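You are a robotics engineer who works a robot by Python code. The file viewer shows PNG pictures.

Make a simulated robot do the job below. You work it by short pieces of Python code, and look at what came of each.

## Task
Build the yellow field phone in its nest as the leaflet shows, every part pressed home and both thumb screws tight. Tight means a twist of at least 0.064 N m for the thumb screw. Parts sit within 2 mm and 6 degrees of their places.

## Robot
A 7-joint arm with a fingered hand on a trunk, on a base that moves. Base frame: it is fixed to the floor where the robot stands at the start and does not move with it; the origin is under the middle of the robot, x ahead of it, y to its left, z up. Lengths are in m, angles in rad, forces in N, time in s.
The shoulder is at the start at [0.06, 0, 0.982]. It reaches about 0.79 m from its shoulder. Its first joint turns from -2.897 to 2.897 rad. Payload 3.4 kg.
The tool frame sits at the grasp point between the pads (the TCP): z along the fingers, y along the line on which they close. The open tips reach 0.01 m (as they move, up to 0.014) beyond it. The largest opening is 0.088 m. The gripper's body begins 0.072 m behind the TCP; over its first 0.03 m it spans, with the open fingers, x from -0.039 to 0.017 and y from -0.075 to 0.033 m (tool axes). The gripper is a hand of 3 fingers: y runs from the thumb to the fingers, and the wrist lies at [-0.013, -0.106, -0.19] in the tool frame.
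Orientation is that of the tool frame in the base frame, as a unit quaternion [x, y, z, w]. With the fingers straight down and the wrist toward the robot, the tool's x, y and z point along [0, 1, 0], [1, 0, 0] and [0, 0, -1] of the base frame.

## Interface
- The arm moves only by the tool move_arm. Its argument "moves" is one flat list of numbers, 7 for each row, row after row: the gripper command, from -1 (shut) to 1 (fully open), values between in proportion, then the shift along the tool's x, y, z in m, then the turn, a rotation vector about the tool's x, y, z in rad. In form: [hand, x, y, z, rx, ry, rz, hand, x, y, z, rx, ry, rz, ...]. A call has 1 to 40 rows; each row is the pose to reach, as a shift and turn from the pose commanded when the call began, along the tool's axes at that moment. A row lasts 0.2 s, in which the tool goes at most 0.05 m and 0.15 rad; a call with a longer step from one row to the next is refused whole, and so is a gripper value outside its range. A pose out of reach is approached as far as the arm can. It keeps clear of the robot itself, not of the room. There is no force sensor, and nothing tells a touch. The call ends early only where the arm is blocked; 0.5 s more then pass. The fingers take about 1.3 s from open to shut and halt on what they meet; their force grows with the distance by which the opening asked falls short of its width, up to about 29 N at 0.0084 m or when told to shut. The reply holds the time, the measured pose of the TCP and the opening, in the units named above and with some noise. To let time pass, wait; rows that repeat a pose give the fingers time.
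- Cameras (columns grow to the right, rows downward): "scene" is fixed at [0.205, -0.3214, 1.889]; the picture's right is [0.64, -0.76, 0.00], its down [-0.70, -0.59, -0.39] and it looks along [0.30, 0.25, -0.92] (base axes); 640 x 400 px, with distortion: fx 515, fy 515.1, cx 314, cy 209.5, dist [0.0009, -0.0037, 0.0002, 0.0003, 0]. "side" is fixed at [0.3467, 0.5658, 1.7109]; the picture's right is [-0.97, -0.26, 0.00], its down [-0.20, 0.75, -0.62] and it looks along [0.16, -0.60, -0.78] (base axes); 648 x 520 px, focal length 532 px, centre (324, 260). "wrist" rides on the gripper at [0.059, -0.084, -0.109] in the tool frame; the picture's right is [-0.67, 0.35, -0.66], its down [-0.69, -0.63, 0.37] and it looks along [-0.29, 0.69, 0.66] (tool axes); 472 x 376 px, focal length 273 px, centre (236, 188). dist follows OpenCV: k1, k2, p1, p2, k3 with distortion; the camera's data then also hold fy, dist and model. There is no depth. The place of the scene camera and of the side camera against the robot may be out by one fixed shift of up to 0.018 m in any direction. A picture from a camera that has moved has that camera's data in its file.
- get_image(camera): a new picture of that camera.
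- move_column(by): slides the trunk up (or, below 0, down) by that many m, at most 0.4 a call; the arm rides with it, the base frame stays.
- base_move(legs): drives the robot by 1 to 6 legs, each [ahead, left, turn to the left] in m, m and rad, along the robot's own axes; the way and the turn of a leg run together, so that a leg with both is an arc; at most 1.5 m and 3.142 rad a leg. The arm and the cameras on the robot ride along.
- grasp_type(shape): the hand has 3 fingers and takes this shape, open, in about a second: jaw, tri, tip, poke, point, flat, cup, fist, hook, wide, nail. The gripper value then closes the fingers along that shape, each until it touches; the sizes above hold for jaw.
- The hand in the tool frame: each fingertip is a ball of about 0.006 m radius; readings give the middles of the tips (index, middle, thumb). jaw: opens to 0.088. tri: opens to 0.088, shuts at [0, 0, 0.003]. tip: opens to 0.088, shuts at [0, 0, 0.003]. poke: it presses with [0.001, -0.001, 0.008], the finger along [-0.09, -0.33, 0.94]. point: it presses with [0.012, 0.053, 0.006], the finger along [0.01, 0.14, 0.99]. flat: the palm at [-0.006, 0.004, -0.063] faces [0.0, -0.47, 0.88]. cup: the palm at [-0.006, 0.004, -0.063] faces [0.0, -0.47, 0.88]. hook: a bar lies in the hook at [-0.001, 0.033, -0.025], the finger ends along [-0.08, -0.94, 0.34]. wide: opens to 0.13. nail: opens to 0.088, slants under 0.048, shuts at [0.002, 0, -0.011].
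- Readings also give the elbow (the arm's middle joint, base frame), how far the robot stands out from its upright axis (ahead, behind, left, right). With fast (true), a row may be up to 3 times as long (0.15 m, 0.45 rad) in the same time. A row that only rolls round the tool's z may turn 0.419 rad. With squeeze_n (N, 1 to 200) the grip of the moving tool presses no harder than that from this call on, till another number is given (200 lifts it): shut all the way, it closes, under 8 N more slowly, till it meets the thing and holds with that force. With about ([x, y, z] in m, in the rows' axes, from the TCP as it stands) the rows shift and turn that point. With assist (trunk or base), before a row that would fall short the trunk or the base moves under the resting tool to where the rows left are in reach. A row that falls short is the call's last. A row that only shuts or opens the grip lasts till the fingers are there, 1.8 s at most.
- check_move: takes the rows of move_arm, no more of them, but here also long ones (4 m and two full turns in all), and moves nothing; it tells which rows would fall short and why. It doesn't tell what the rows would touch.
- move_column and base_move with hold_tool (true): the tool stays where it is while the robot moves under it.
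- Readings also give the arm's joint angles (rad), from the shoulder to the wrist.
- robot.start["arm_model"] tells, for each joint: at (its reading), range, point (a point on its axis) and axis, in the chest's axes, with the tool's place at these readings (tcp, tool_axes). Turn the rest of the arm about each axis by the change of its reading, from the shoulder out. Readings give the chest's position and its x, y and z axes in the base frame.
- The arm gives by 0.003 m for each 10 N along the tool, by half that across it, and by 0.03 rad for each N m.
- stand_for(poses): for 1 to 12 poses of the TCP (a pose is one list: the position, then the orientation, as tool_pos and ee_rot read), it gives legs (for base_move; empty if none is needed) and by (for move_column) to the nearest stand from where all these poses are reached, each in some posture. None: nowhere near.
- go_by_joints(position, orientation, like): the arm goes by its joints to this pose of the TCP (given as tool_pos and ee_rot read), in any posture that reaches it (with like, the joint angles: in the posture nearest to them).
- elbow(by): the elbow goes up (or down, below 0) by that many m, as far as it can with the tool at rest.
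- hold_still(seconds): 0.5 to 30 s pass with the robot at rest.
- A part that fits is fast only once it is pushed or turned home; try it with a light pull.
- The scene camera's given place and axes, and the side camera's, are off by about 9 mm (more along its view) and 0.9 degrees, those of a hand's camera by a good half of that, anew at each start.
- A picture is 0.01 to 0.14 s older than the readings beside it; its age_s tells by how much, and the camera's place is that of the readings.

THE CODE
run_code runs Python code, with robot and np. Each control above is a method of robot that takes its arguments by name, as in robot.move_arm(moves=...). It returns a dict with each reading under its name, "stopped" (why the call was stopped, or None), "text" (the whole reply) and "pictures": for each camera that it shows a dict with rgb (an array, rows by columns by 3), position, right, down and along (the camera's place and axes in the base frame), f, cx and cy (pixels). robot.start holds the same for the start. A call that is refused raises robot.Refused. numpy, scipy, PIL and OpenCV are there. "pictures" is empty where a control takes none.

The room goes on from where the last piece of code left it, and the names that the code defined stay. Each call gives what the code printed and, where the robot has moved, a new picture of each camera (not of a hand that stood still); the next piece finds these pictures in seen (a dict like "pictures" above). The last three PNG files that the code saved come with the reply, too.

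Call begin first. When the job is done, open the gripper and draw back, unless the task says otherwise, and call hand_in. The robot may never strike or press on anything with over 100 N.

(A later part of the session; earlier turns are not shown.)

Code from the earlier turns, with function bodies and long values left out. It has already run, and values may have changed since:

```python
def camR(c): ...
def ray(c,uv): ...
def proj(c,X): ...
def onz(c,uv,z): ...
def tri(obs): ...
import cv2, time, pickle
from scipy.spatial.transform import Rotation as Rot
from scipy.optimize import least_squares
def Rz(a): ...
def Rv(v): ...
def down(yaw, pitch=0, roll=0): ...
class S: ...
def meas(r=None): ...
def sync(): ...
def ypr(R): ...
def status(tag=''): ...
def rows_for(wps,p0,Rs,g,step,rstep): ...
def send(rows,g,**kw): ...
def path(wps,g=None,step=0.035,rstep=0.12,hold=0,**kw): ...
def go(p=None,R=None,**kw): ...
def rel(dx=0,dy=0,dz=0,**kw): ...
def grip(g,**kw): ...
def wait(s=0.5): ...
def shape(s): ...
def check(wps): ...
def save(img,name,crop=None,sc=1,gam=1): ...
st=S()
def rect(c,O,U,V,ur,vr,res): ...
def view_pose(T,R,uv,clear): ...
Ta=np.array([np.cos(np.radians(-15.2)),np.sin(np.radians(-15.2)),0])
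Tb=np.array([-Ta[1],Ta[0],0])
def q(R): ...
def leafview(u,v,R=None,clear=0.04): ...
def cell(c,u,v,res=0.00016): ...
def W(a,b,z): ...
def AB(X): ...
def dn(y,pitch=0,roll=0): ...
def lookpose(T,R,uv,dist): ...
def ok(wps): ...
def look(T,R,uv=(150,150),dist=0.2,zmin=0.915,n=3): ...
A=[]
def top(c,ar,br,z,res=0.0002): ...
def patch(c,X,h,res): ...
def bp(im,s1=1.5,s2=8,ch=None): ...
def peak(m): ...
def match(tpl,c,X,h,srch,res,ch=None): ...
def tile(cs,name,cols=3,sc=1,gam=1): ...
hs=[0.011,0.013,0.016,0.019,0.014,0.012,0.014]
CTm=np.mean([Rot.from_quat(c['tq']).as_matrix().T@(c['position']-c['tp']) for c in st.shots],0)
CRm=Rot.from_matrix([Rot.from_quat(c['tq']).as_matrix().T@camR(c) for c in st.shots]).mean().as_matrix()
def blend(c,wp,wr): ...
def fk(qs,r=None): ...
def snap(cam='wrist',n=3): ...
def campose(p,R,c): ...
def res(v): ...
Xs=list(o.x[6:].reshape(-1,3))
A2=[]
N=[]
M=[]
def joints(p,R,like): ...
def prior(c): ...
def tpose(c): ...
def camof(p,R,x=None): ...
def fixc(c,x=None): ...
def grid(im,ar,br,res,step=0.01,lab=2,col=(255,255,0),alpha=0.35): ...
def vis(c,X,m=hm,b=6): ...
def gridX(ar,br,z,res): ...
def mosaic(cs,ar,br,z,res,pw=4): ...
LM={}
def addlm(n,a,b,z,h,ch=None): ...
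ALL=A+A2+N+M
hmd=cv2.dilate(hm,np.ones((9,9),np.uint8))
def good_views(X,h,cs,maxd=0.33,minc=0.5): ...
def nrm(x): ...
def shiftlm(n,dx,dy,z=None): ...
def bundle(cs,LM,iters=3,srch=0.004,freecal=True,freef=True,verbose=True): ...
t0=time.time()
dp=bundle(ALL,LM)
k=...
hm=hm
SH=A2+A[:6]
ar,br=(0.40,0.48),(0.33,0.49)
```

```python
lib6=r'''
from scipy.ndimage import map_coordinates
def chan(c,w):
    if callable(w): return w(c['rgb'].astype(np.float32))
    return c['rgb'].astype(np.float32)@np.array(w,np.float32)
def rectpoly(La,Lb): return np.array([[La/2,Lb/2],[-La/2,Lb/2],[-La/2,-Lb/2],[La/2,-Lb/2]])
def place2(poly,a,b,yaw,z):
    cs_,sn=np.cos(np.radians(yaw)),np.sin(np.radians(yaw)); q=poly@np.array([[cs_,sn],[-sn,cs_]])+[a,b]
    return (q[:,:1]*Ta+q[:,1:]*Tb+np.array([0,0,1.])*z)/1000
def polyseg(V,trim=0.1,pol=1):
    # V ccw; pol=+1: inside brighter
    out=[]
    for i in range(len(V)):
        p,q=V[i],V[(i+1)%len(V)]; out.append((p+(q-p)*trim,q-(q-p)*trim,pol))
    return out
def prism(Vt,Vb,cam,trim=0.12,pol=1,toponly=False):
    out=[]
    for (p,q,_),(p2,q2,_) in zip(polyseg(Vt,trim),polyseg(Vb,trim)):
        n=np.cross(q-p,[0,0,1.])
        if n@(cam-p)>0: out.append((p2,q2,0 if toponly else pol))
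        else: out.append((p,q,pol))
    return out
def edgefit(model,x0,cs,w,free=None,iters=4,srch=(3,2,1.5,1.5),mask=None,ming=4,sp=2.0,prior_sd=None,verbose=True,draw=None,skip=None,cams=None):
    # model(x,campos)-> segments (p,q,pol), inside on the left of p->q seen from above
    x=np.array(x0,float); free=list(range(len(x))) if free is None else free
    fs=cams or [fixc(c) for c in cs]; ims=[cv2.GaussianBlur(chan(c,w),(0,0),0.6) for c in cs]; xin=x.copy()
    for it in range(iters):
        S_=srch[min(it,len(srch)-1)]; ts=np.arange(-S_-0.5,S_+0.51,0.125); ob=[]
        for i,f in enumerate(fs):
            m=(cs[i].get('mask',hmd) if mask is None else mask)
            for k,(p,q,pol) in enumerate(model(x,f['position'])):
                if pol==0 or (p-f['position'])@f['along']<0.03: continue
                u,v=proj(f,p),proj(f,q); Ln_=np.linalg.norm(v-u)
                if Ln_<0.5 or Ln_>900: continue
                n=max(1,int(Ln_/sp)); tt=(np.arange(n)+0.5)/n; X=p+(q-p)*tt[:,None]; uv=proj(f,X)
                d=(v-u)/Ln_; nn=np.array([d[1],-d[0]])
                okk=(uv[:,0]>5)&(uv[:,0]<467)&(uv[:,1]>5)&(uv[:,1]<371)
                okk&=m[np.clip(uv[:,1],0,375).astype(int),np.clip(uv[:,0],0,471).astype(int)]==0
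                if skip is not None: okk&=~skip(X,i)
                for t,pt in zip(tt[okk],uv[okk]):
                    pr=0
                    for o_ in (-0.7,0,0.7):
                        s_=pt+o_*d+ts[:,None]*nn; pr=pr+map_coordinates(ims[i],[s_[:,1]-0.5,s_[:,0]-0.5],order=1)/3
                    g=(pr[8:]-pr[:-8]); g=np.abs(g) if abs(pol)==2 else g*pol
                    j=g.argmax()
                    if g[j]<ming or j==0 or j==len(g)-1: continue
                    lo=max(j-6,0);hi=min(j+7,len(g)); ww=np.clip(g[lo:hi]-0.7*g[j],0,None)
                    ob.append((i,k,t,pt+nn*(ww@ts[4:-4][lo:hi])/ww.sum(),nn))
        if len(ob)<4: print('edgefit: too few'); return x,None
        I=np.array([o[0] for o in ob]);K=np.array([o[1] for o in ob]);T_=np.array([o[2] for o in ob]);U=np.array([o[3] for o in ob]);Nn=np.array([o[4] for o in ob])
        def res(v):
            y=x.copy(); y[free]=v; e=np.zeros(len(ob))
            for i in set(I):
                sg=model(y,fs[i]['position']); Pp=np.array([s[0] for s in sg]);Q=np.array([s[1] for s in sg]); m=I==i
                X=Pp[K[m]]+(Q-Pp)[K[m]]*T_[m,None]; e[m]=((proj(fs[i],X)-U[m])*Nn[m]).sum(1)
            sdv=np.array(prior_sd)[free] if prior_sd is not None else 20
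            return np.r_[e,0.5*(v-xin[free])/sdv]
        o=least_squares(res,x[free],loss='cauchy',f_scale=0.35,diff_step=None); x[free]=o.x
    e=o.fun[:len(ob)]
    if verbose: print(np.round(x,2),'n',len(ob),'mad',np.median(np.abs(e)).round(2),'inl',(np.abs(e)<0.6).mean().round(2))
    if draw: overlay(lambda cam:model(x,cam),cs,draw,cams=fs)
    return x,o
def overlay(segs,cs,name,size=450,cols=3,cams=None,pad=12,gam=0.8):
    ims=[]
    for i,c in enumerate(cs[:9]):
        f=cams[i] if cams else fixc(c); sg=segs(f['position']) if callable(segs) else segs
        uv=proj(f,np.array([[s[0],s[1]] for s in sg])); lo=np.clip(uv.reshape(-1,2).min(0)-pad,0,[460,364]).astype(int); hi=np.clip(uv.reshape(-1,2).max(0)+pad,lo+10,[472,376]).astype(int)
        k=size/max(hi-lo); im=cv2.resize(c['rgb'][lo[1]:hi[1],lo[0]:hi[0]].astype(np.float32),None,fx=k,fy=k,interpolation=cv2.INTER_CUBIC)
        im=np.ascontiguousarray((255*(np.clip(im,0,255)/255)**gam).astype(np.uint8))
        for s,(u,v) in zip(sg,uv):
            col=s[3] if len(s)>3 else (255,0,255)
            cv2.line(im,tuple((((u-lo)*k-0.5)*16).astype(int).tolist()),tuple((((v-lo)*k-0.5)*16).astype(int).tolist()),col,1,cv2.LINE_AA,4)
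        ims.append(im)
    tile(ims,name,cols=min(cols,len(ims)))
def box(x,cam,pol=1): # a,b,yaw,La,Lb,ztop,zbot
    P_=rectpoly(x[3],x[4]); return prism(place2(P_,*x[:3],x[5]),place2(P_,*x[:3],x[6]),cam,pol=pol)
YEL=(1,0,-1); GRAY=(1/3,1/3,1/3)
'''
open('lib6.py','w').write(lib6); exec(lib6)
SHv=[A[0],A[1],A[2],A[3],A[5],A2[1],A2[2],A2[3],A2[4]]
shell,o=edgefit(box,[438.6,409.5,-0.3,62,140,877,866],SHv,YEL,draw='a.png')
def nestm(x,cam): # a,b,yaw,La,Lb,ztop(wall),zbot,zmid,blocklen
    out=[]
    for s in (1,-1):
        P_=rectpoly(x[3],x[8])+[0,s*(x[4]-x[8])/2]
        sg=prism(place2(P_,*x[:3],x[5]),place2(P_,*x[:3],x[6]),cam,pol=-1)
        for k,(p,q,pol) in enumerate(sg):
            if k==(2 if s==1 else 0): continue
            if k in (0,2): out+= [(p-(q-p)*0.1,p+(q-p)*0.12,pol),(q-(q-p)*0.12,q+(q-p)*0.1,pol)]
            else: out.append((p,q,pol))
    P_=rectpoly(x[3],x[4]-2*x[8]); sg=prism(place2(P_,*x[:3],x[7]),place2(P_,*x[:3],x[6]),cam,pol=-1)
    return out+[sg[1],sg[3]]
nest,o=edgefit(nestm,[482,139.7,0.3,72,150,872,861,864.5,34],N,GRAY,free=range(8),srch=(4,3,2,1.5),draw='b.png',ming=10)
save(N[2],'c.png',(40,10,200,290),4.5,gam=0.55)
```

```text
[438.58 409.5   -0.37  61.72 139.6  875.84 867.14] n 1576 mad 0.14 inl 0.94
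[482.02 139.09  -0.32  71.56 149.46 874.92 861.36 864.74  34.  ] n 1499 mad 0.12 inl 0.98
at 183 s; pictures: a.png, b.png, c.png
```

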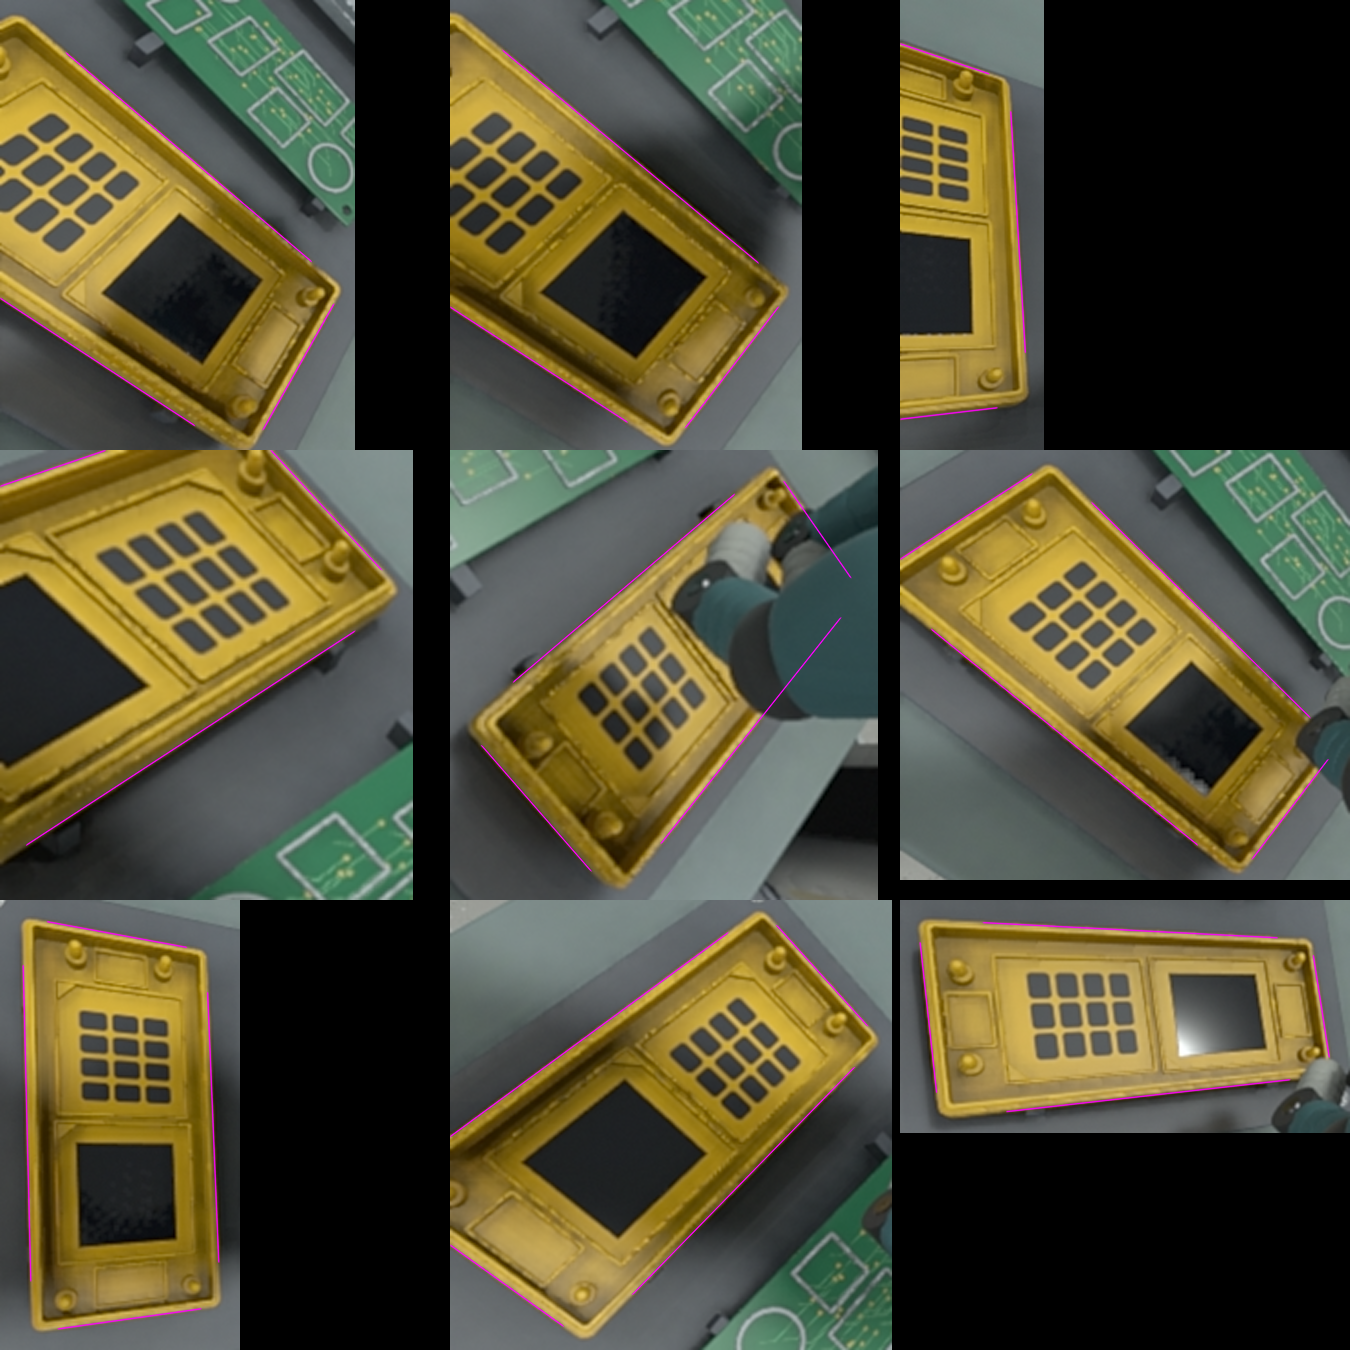

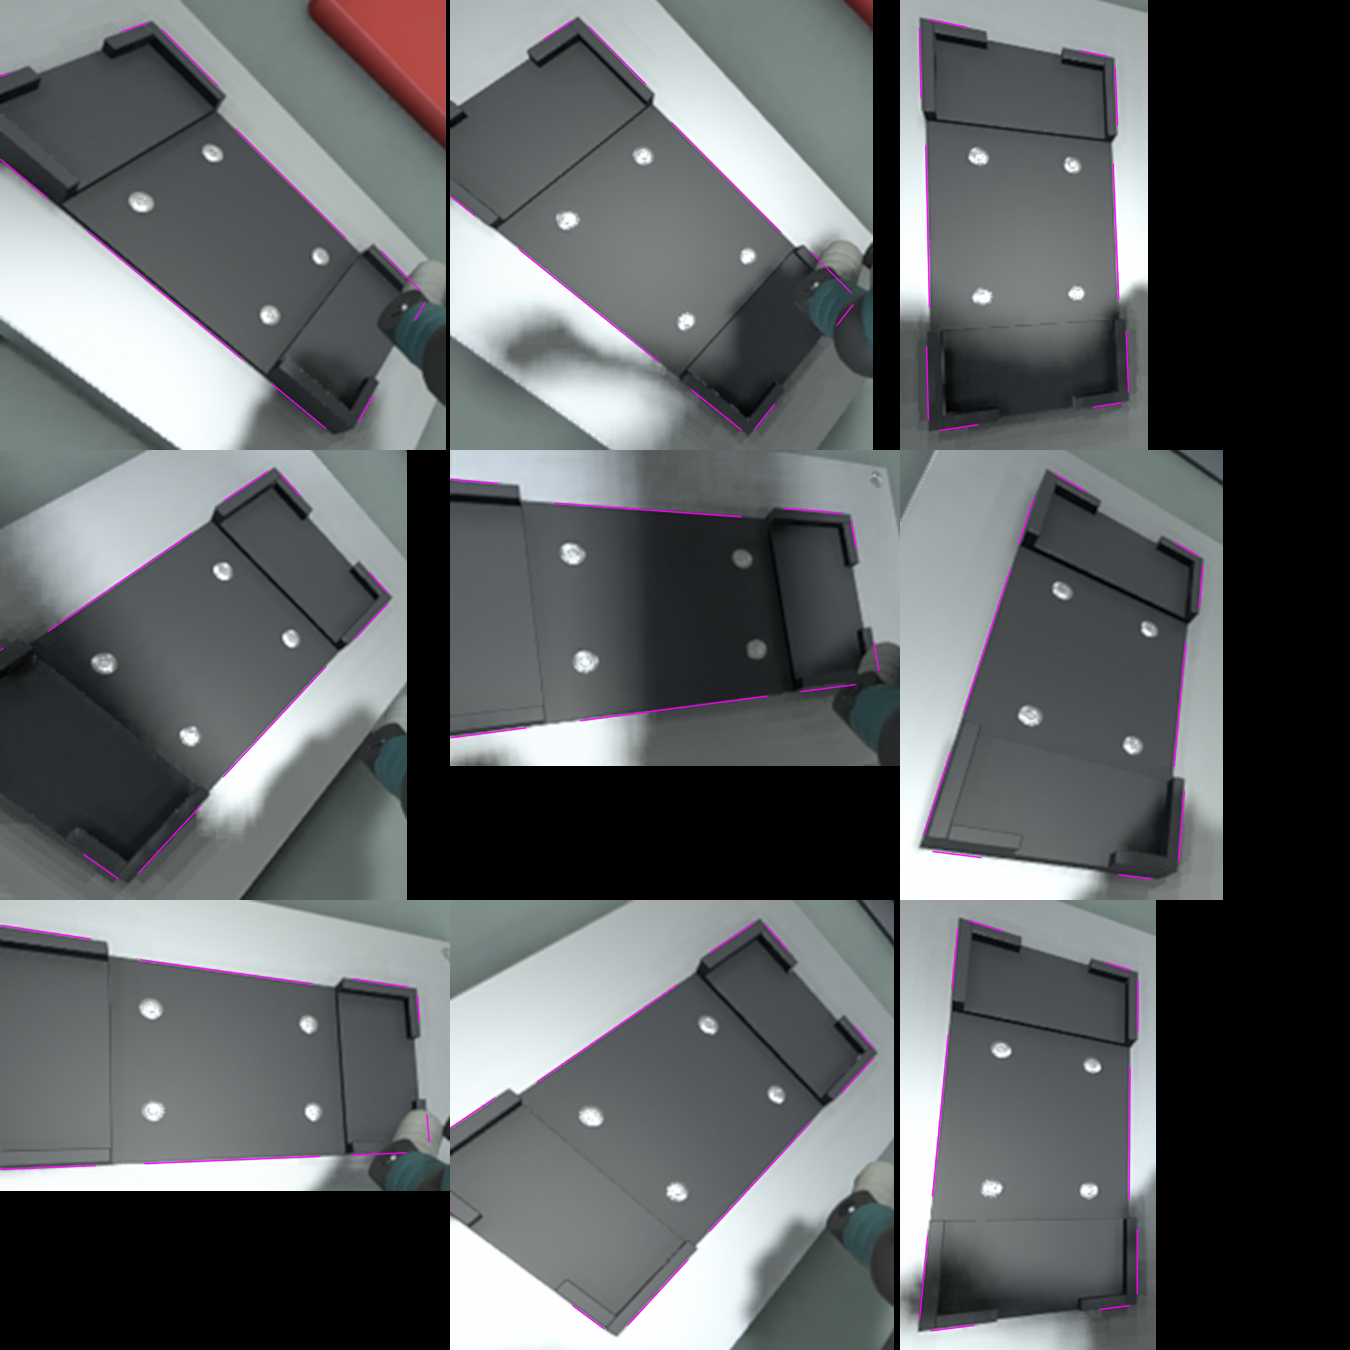

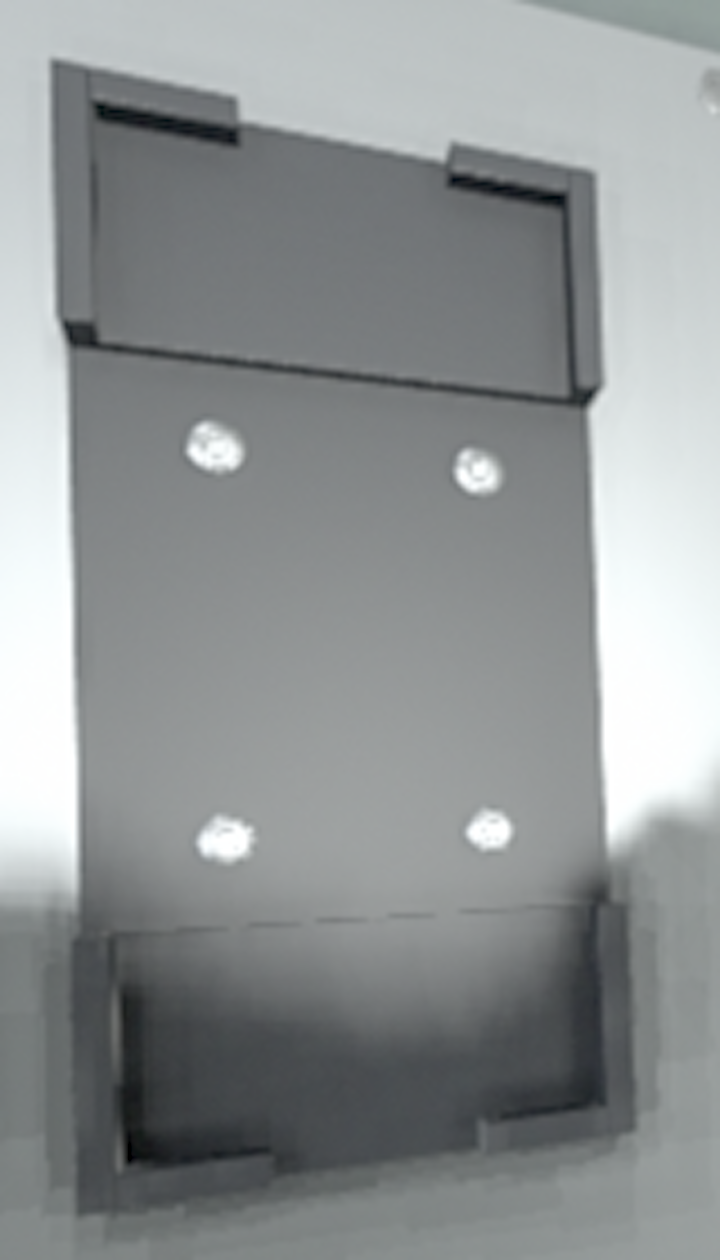

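```python
def gv(gap): return float(np.clip(gap/0.044-1,-1,1))
path([(W(0.55,-0.1,0.98),dn(0)),(W(0.56,0.15,0.98),dn(0)),(W(0.46,0.40,0.96),dn(0))]); print(st.last['joint angles'],AB(np.array(st.last['elbow'])))
def drawtips(c):
    im=cv2.resize(c['rgb'],None,fx=2,fy=2,interpolation=cv2.INTER_CUBIC).clip(0,255).astype(np.uint8)
    f=camof(np.zeros(3),np.eye(3))
    for t in list(c['tips']):
        uv=proj(f,t); r=0.006*272.6/((t-f['position'])@f['along'])
        cv2.circle(im,(int(uv[0]*2),int(uv[1]*2)),int(r*2),(255,0,255),1,cv2.LINE_AA)
    for t,col in (([0,0,0],(255,255,0)),([0,0,0.009],(255,0,0))):
        uv=proj(f,np.array(t,float)); cv2.drawMarker(im,(int(uv[0]*2),int(uv[1]*2)),col,0,8)
    return im[250:752,200:720]
ims=[]; HS={}
for sh,gaps in (('jaw',(0.062,0.02,0)),('nail',(0.04,0.02,0))):
    shape(sh)
    for gp in gaps:
        grip(gv(gp)); wait(0.5); c=snap(n=2); HS[sh,gp]=c; ims.append(drawtips(c)); print(sh,gp,st.last['finger_gap'],st.last['fingertips'])
tile(ims,'a.png')
```

```text
[-1.082, 0.468, -0.208, 1.518, -0.567, 0.827, 1.232] [0.1601 0.1553 1.2411]
jaw 0.062 0.0619 [[0.0053, 0.0375, 0.0044], [-0.0086, 0.0363, 0.0032], [0.0001, -0.0369, 0.0029]]
jaw 0.02 0.0183 [[0.0045, 0.0147, 0.0041], [-0.0086, 0.0163, 0.0028], [0.0004, -0.0162, 0.0022]]
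jaw 0 0.0003 [[0.0052, -0.002, 0.0007], [-0.0091, 0.0022, 0.0024], [-0.002, 0.0019, -0.0006]]
nail 0.04 0.0401 [[0.001, 0.0257, -0.0103], [-0.0079, -0.0034, -0.0387], [0.0001, -0.026, -0.0105]]
nail 0.02 0.02 [[0.0026, 0.0161, -0.0107], [-0.007, -0.0035, -0.04], [0.0018, -0.0173, -0.0113]]
nail 0 0.0 [[0.0044, 0.0015, -0.0103], [-0.0073, -0.0033, -0.0451], [0.0013, -0.0056, -0.0118]]
at 202 s; pictures: scene, wrist, side, a.png
```

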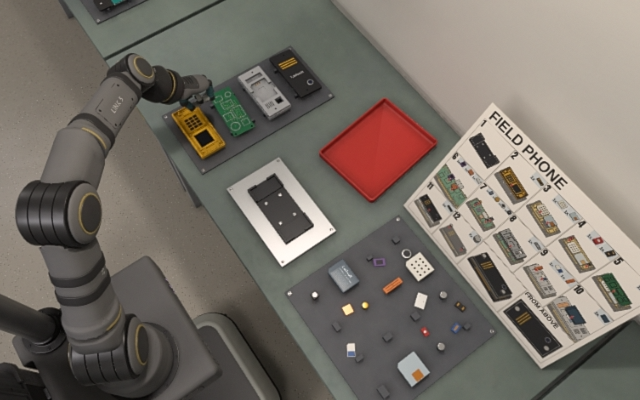

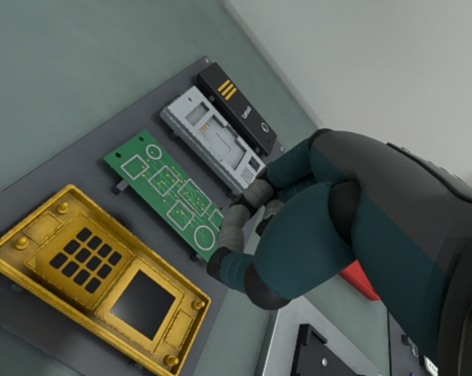

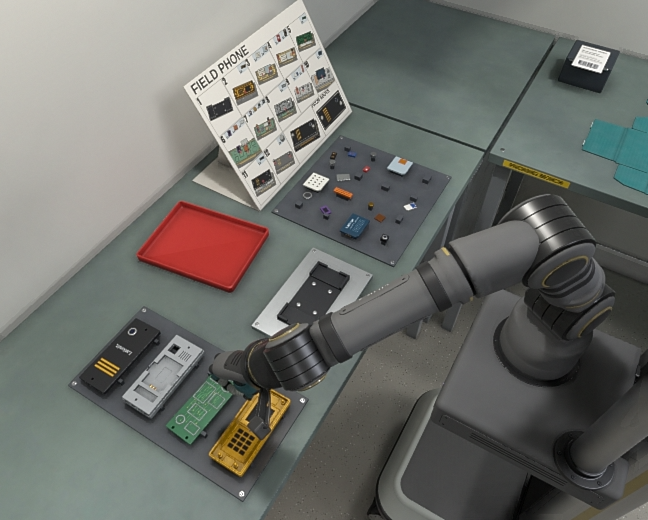

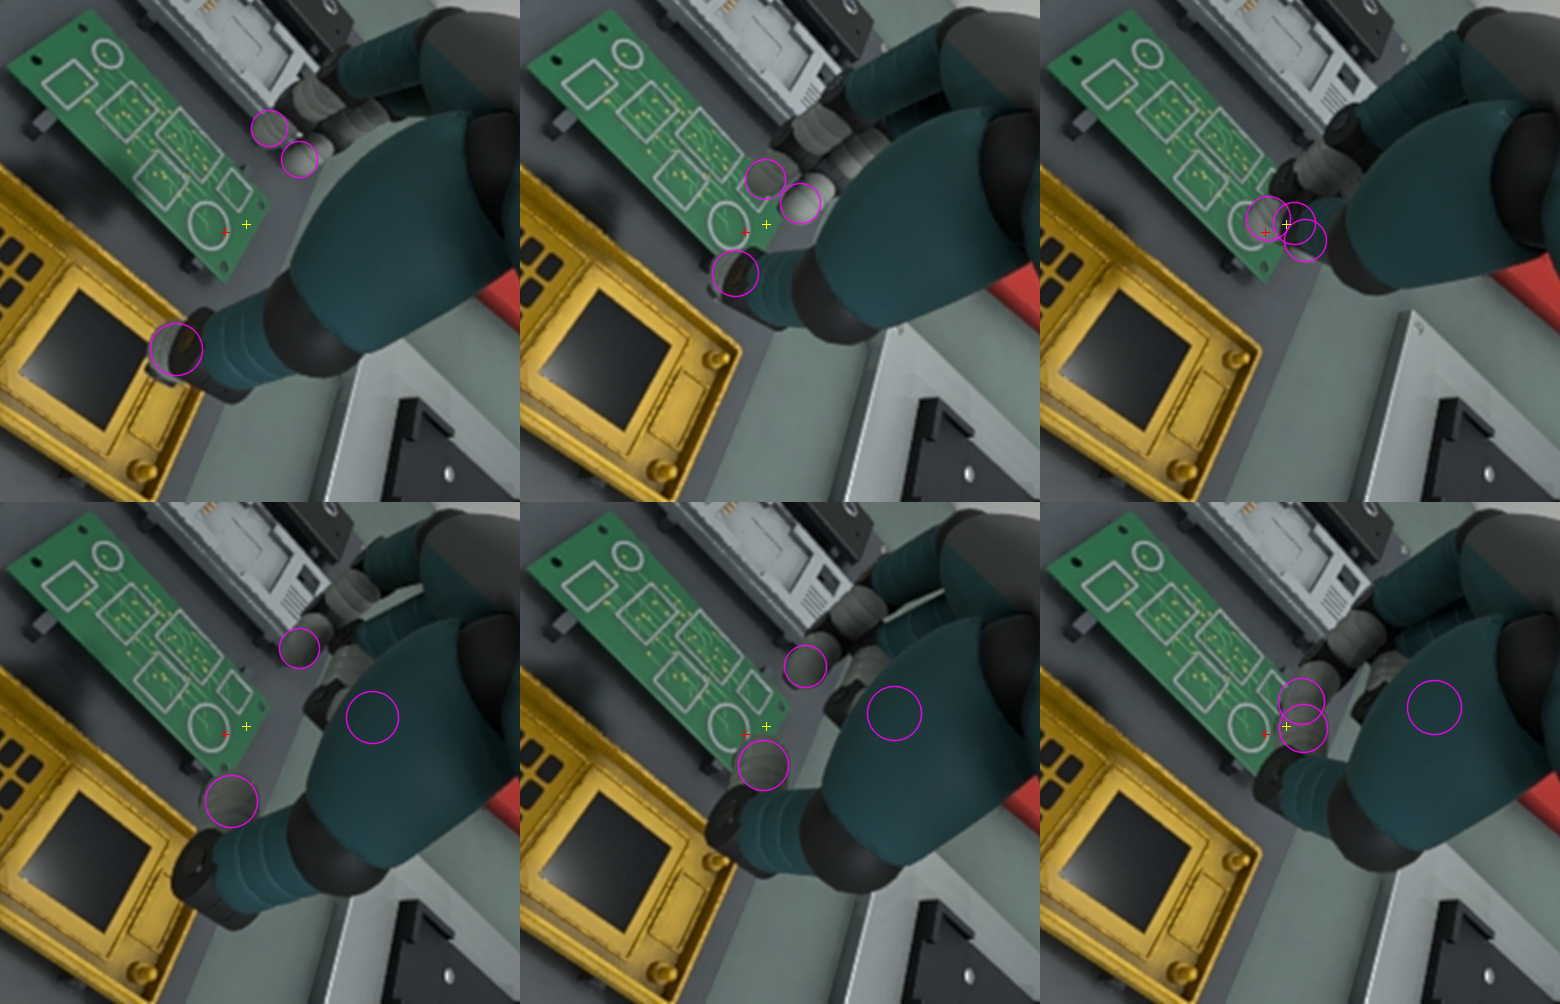

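```python
ims=[]
for gp in (0.06,0.048,0.03,0.012):
    grip(gv(gp)); wait(0.5); c=snap(n=6); HS['nail',gp]=c; print(gp,st.last['finger_gap'],st.last['fingertips'])
    ims.append(cv2.resize(c['rgb'][160:345,160:310],None,fx=4.5,fy=4.5,interpolation=cv2.INTER_CUBIC))
tile(ims[:2],'a.png',cols=2,gam=0.6); tile(ims[2:],'b.png',cols=2,gam=0.6)
```

```text
0.06 0.0597 [[-0.0007, 0.0357, -0.0038], [-0.0065, -0.0032, -0.0401], [0.0001, -0.0361, -0.0049]]
0.048 0.0486 [[-0.0004, 0.0295, -0.0099], [-0.0065, -0.0032, -0.0401], [0.0002, -0.0303, -0.0113]]
0.03 0.0298 [[0.0003, 0.0212, -0.0095], [-0.0069, -0.0035, -0.04], [0.0016, -0.0219, -0.0105]]
0.012 0.0129 [[0.002, 0.0122, -0.0104], [-0.0069, -0.0035, -0.04], [0.0015, -0.0135, -0.0122]]
at 209 s; pictures: scene, wrist, side, a.png, b.png
```

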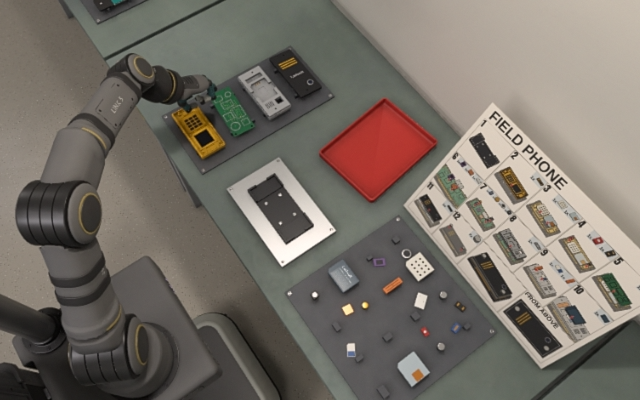

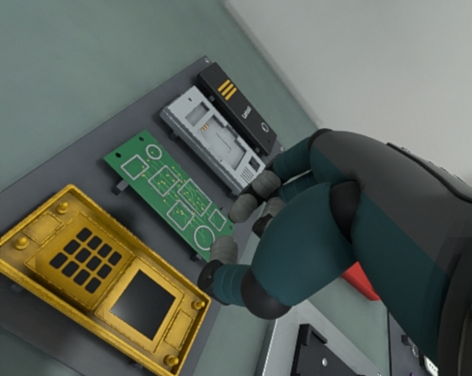

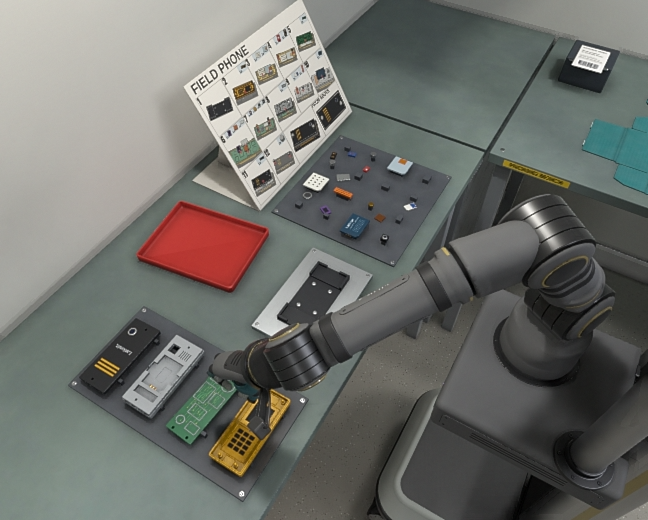

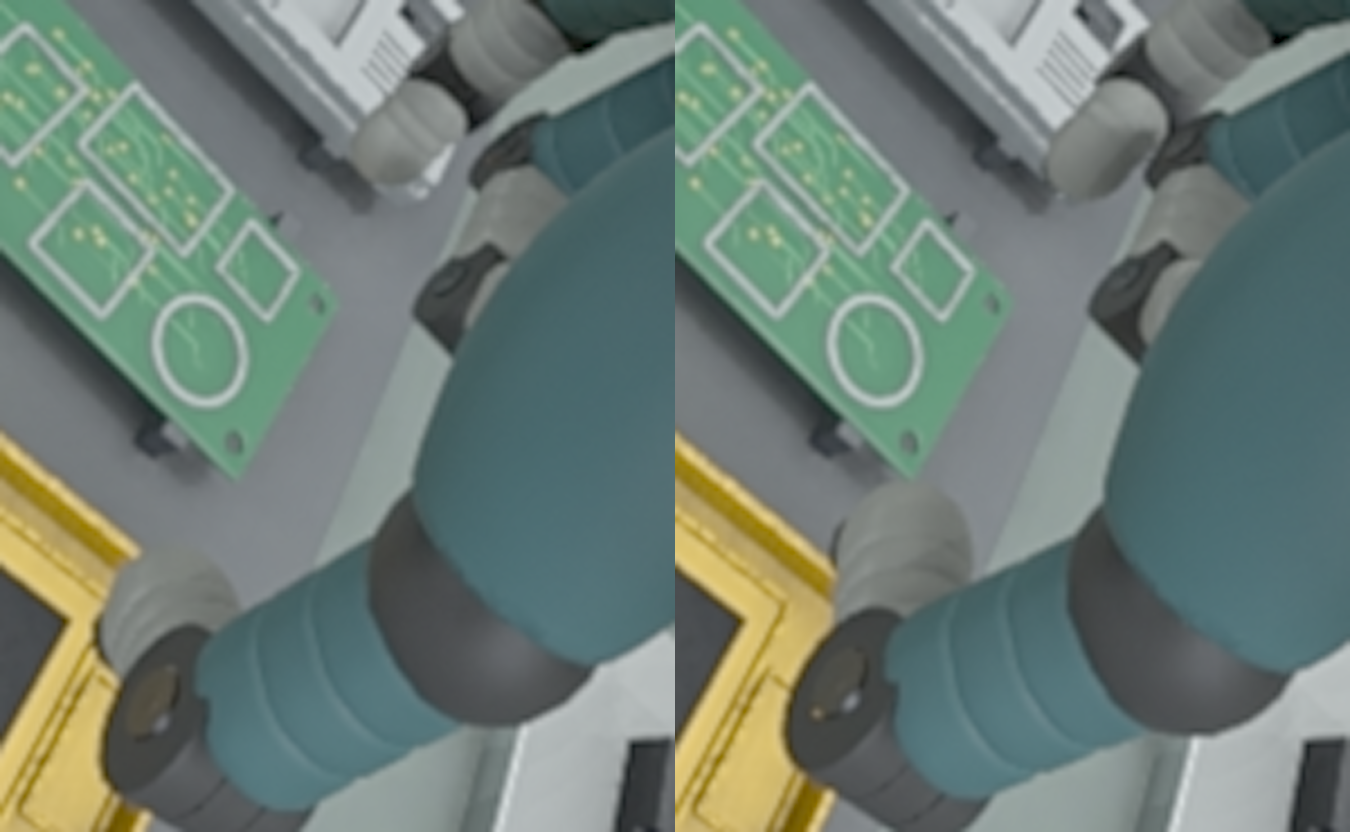

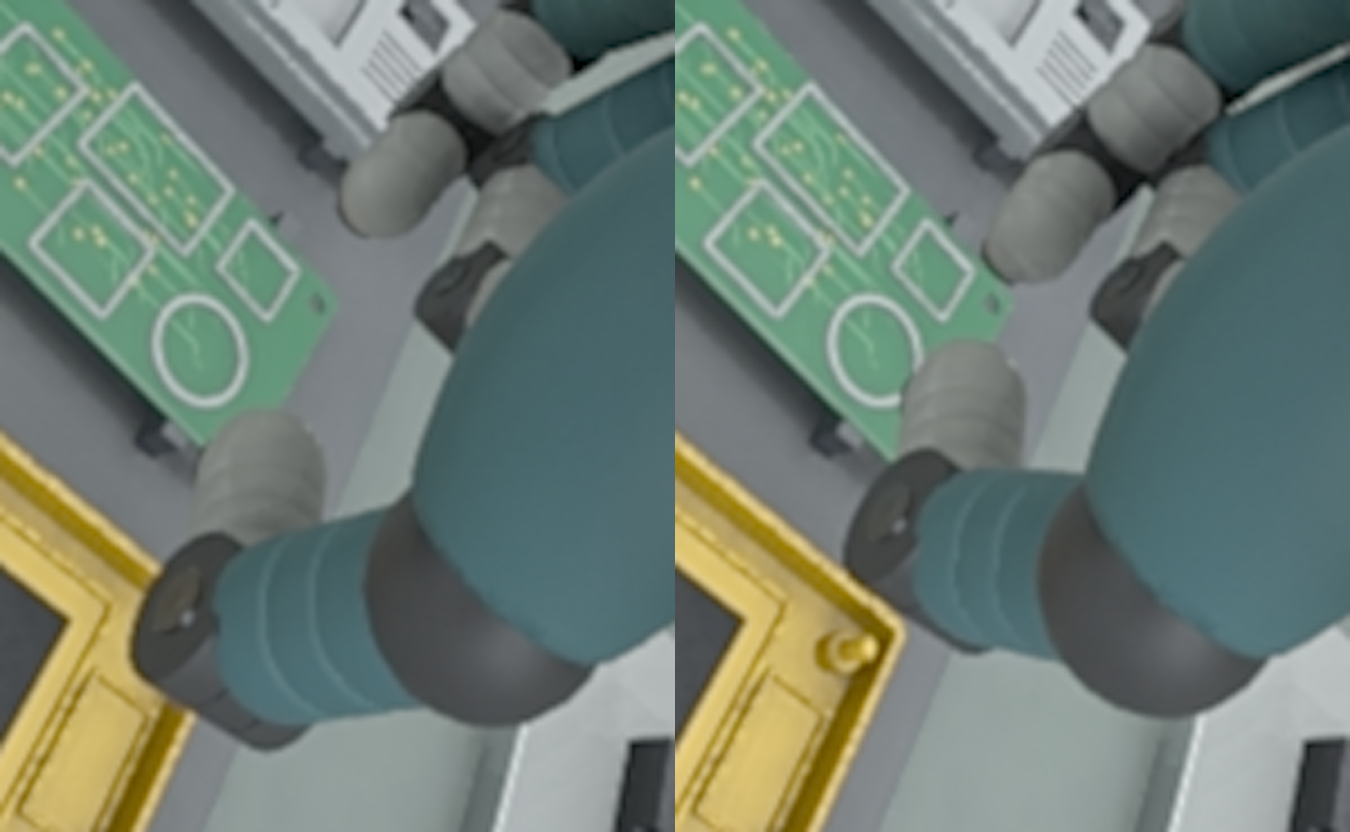

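```python
lib7=r'''
def H(p,R):
    T=np.eye(4); T[:3,:3]=R; T[:3,3]=p; return T
def inv(T): return H(-T[:3,:3].T@T[:3,3],T[:3,:3].T)
def ap(T,X): return np.asarray(X)@T[:3,:3].T+T[:3,3]
TR=np.stack([Ta,Tb,[0,0,1.]],1)
def FR(a,b,z,yaw=0): return H(W(a/1e3,b/1e3,z/1e3),Rz(yaw)@TR)   # part frame, mm and degrees
def desc(T):
    R=TR.T@T[:3,:3]; e=Rot.from_matrix(R).as_euler('ZYX',degrees=True)
    return 'abz %s yaw %.2f tilt(about b,a) %.2f %.2f'%((AB(T[:3,3])*1000).round(2),e[0],e[1],e[2])
def patchT(f,X,T,h,res):
    n=int(round(h/res)); g=np.arange(-n,n+1)*res
    Xs=ap(T,X+g[None,:,None]*(-Tb)+(-g)[:,None,None]*Ta)
    uv=proj(f,Xs).astype(np.float32)
    return cv2.remap(f['rgb'].astype(np.float32),uv[...,0]-0.5,uv[...,1]-0.5,cv2.INTER_CUBIC)
def lmobs(c,names,T,srch,thr=0.7,mask=None):
    f=fixc(c); ob=[]; m=c.get('mask',np.zeros((376,472),np.uint8)) if mask is None else mask
    for n in names:
        l=LM[n]
        if 'tpl' not in l: continue
        h=l['h']; X=ap(T,l['X']); d=f['position']-X
        if np.linalg.norm(d)>0.36 or d[2]/np.linalg.norm(d)<0.35: continue
        if not vis(c,ap(T,l['X']+np.array([[h,h,0],[h,-h,0],[-h,h,0],[-h,-h,0],[0,0,0]])*0.7),m,2).all(): continue
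        im=bp(patchT(f,l['X'],T,h+srch,0.0002),ch=l['ch'])
        if im.shape[0]-l['tpl'].shape[0]&1: im=im[:-1,:-1]
        mx,dx,dy=peak(cv2.matchTemplate(im,l['tpl'],cv2.TM_CCOEFF_NORMED))
        if mx>thr: ob.append((n,proj(f,ap(T,l['X']-Tb*dx*0.0002-Ta*dy*0.0002)),mx))
    return ob
def fitobj(c,names,F0,Fg,sd=(3,3,3,2,2,2),srch=0.004,verbose=True,thr=0.7):
    # F0: part frame when its landmarks were taken; Fg: guess of the frame now -> frame now
    f=fixc(c); F=Fg.copy(); sdv=np.r_[np.array(sd[:3])/1e3,np.radians(sd[3:])]; v=np.zeros(6)
    for it in range(3):
        ob=lmobs(c,names,F@inv(F0),srch if it==0 else 0.002,thr=thr-0.1*(it==0))
        if not ob: print('fitobj: nothing seen'); return None
        Xl=ap(inv(F0),[LM[n]['X'] for n,_,_ in ob]); UV=np.array([u for _,u,_ in ob])
        def res(v):
            e=(proj(f,ap(Fg@H(v[:3],Rv(v[3:])),Xl))-UV)/0.15; e=e/np.sqrt(np.sqrt(1+(e**2).sum(1,keepdims=True)/4))
            return np.r_[e.ravel(),v/sdv]
        o=least_squares(res,v,x_scale=0.001); v=o.x; F=Fg@H(v[:3],Rv(v[3:]))
    if verbose: print('  fit',[n for n,_,_ in ob],'rms',(np.sqrt(np.mean(o.fun[:-6]**2))*0.15).round(2),desc(F))
    return F
def locate(c,names,verbose=True,thr=0.7):
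    c.pop('P',None); p0,R0_=tpose(c); F=H(p0,np.eye(3))
    F2=fitobj(c,names,F,F,sd=(0.6,0.6,0.6,0.035,0.035,0.035),verbose=False,srch=0.003,thr=thr)
    if F2 is None: return False
    T=inv(F2@inv(F))@H(p0,R0_); c['P'],c['Rt']=T[:3,3],T[:3,:3]
    if verbose: print('  hand abz',(AB(c['P'])*1000).round(2),'vs cmd',(AB(c['P']-c['cp'])*1000).round(2),'rot deg',np.degrees(TR.T@Rot.from_matrix(c['Rt']@c['cR'].T).as_rotvec()).round(2),'seen',[n for n,_,_ in lmobs(c,names,np.eye(4),0.002,thr)])
    return True
def handmask(c,extra=2):
    im=cv2.GaussianBlur(c['rgb'],(0,0),1); m=np.zeros((376,472),np.uint8); f=camof(np.zeros(3),np.eye(3))
    cv2.fillPoly(m,[np.array([(312,123),(350,128),(420,158),(472,180),(472,376),(430,376),(385,310),(345,255),(300,260),(300,180)])],1)
    def cap(p,q,r):
        for t in np.linspace(0,1,12):
            X=p+(q-p)*t; uv=proj(f,X); cv2.circle(m,(int(uv[0]),int(uv[1])),int(r*272.6/((X-f['position'])@f['along'])+extra),1,-1)
    ti,tm,tt=c['tips']; nail=c.get('shape')=='nail' and tt[2]<-0.007
    dz=np.array([0,0,-1.]); dy=np.array([0,1.,0])
    for t,s,base in ((ti,1,np.array([0.008,0.02,-0.075])),(tm,1,np.array([-0.012,0.02,-0.075])),(tt,-1,np.array([0.0,-0.03,-0.07]))):
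        k=t+(dz*0.012+dy*s*0.016 if nail else dz*0.018+dy*s*0.005)
        cap(t,k,0.0066); cap(k,base,0.0095)
    return m
_snap=snap
def snap(cam='wrist',n=3):
    c=_snap(cam,n); c['shape']=st.last['shape']
    if cam=='wrist': c['mask']=hmd if c['shape']=='fist' else handmask(c)
    return c
def HT(c): return H(*tpose(c))
def correct(c,Tgt,**kw):
    # move so that the true hand pose (seen in c) becomes Tgt
    D=Tgt[:3,:3]@tpose(c)[1].T
    return go(c['cp']+Tgt[:3,3]-tpose(c)[0],Rot.from_matrix(D@c['cR']).as_matrix(),**kw)
'''
open('lib7.py','w').write(lib7); exec(lib7)
SHL=['k0','k1','k2','k3','w0','w1','w2','w3']; PCL=['pcb%d'%i for i in range(7)]
Fsh0=FR(438.58,409.5,866,-0.37); Fnest=FR(482.02,139.09,869,-0.32)
shape('jaw'); grip(gv(0.078))
go(W(0.4386,0.4095,0.90),dn(-0.37)); wait(0.5); c=snap(); locate(c,SHL+PCL)
correct(c,H(W(0.4386,0.4095,0.8748),dn(-0.37)),step=0.008); wait(0.5); c=snap(); locate(c,SHL+PCL); status()
im=c['rgb'].copy(); im[c['mask']>0]*=0.6; save(im,'a.png',sc=2.5)
```

```text
hand abz [439.   408.06 899.69] vs cmd [ 0.4  -1.44 -0.31] rot deg [ 0.01 -0.17 -0.14] seen ['k0', 'k1', 'k2', 'k3', 'w0', 'w1', 'pcb0', 'pcb1', 'pcb2']
  hand abz [437.72 410.13 874.89] vs cmd [-0.48 -0.81 -0.21] rot deg [-0.09 -0.05  0.  ] seen ['k0', 'k1', 'k2', 'k3', 'w0', 'w1', 'pcb0', 'pcb1', 'pcb2']
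 t 213.7 p [0.5296 0.2813 0.8748] ypr [-15.44  -0.07  -0.09] err mm [-1.  -0.4 -0.3] rot mrad [-2. -1.  0.] gap 0.0776 stop None
at 214 s; pictures: scene, wrist, side, a.png
```

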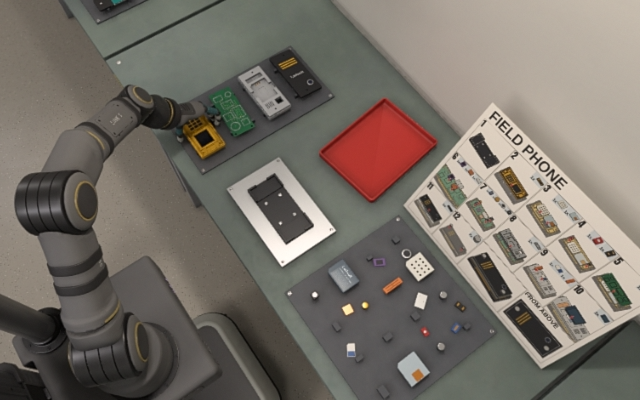

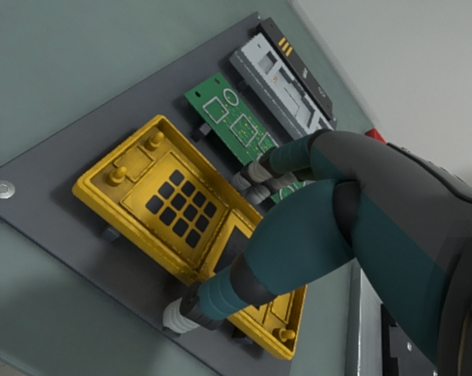

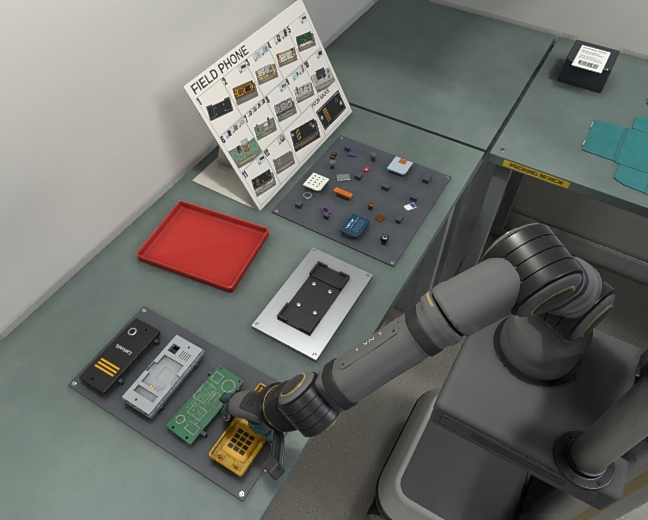

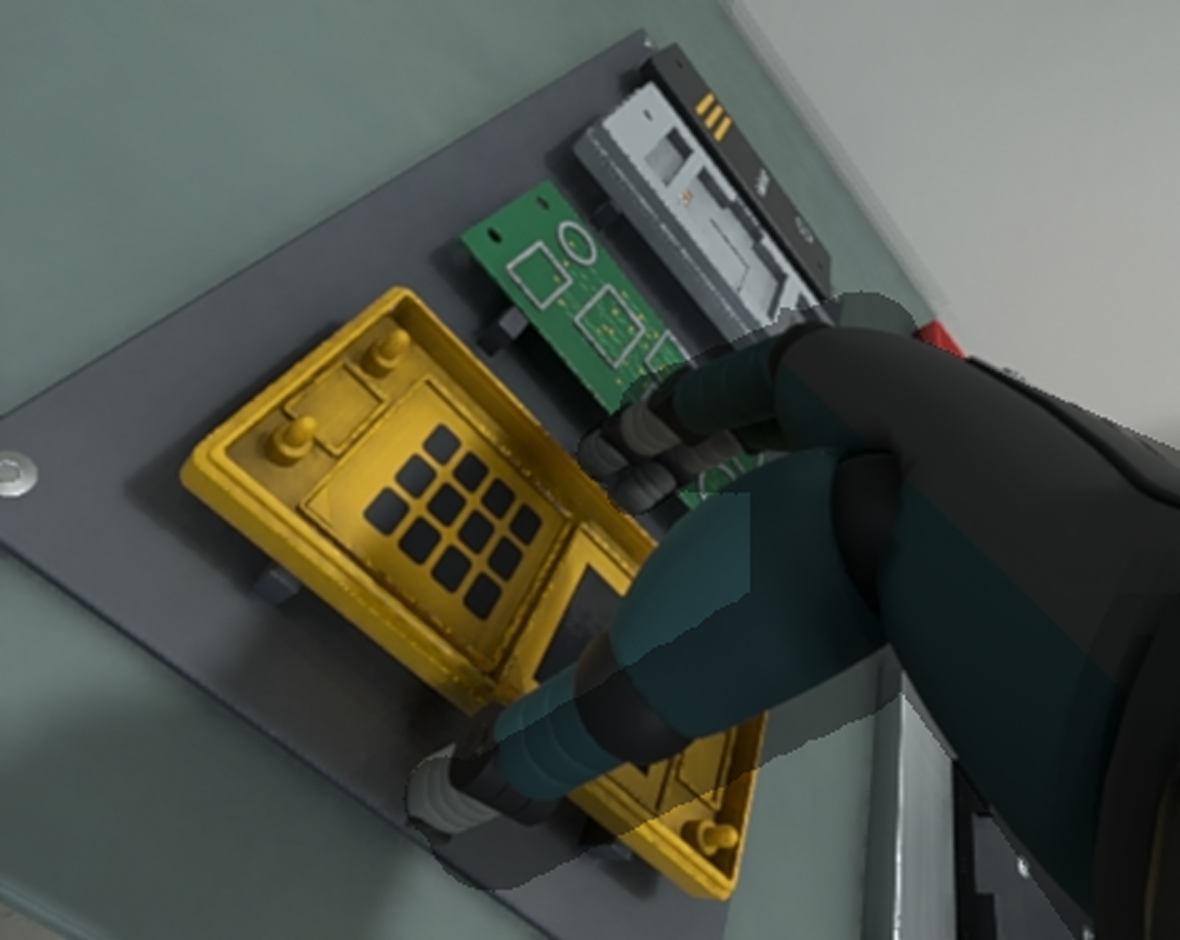

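```python
def handmask(c,extra=2):
    im=cv2.GaussianBlur(c['rgb'],(0,0),1); m=np.zeros((376,472),np.uint8); f=camof(np.zeros(3),np.eye(3))
    cv2.fillPoly(m,[np.array([(312,126),(350,130),(420,160),(472,182),(472,376),(430,376),(385,310),(345,255),(280,285),(245,280),(245,245),(275,205),(300,180)])],1)
    def cap(p,q,r):
        for t in np.linspace(0,1,12):
            X=p+(q-p)*t; uv=proj(f,X); cv2.circle(m,(int(uv[0]),int(uv[1])),int(r*272.6/((X-f['position'])@f['along'])+extra),1,-1)
    ti,tm,tt=c['tips']; nail=c.get('shape')=='nail' and tt[2]<-0.007
    dz=np.array([0,0,-1.]); dy=np.array([0,1.,0])
    for t,base in ((ti,np.array([0.006,0.022,-0.075])),(tm,np.array([-0.012,0.022,-0.075]))):
        k=t+(dz*0.012+dy*0.014 if nail else dz*0.018+dy*0.004)
        cap(t,k,0.0064); cap(k,base,0.0075)
    k=tt+(dz*0.009-dy*0.017 if nail else dz*0.018+dy*0.0)
    cap(tt,k,0.0066); cap(k,np.array([0.0,k[1]*0.55-0.008,-0.05]),0.0085)
    return m
grip(-1,squeeze_n=10); wait(0.5); status(); print(st.last['fingertips'])
c=snap(); locate(c,PCL); F=fitobj(c,SHL[:4]+['w0'],Fsh0,Fsh0)
rel(dz=0.02,step=0.005); wait(0.5); c=snap(); locate(c,PCL); F=fitobj(c,SHL[:4]+['w0'],Fsh0,H([0,0,0.02],np.eye(3))@F); status(); print(st.last['fingertips'])
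G=inv(HT(c))@F
im=c['rgb'].copy(); im[c['mask']>0]*=0.6; save(im,'a.png',sc=2)
```

```text
t 215.7 p [0.5296 0.2817 0.8752] ypr [-15.44  -0.07  -0.09] err mm [-1.   0.   0.1] rot mrad [-2. -1.  0.] gap 0.0579 stop None
[[0.0059, 0.0332, 0.0036], [-0.0093, 0.0332, 0.003], [0.0006, -0.0367, 0.0021]]
  hand abz [437.42 410.32 875.07] vs cmd [-0.79 -0.61 -0.03] rot deg [-0.09 -0.08 -0.02] seen ['pcb0', 'pcb1', 'pcb2']
  fit ['k0', 'k1', 'k2', 'k3', 'w0'] rms 0.01 abz [435.73 409.71 866.12] yaw -0.07 tilt(about b,a) -0.09 -0.02
  hand abz [438.27 409.72 895.13] vs cmd [ 0.06 -1.22  0.02] rot deg [-0.07 -0.09 -0.  ] seen ['pcb0', 'pcb1', 'pcb2']
  fit ['k0', 'k1', 'k2', 'k3', 'w0'] rms 0.02 abz [436.49 409.06 886.19] yaw 0.04 tilt(about b,a) -0.07 -0.94
 t 217.4 p [0.5305 0.2813 0.894 ] ypr [-15.44  -0.07  -0.09] err mm [-0.1 -0.4 -1.1] rot mrad [-2. -1.  0.] gap 0.0579 stop None
[[0.0059, 0.0332, 0.0036], [-0.0093, 0.0332, 0.003], [0.0013, -0.0369, 0.0034]]
at 217 s; pictures: scene, wrist, side, a.png
```

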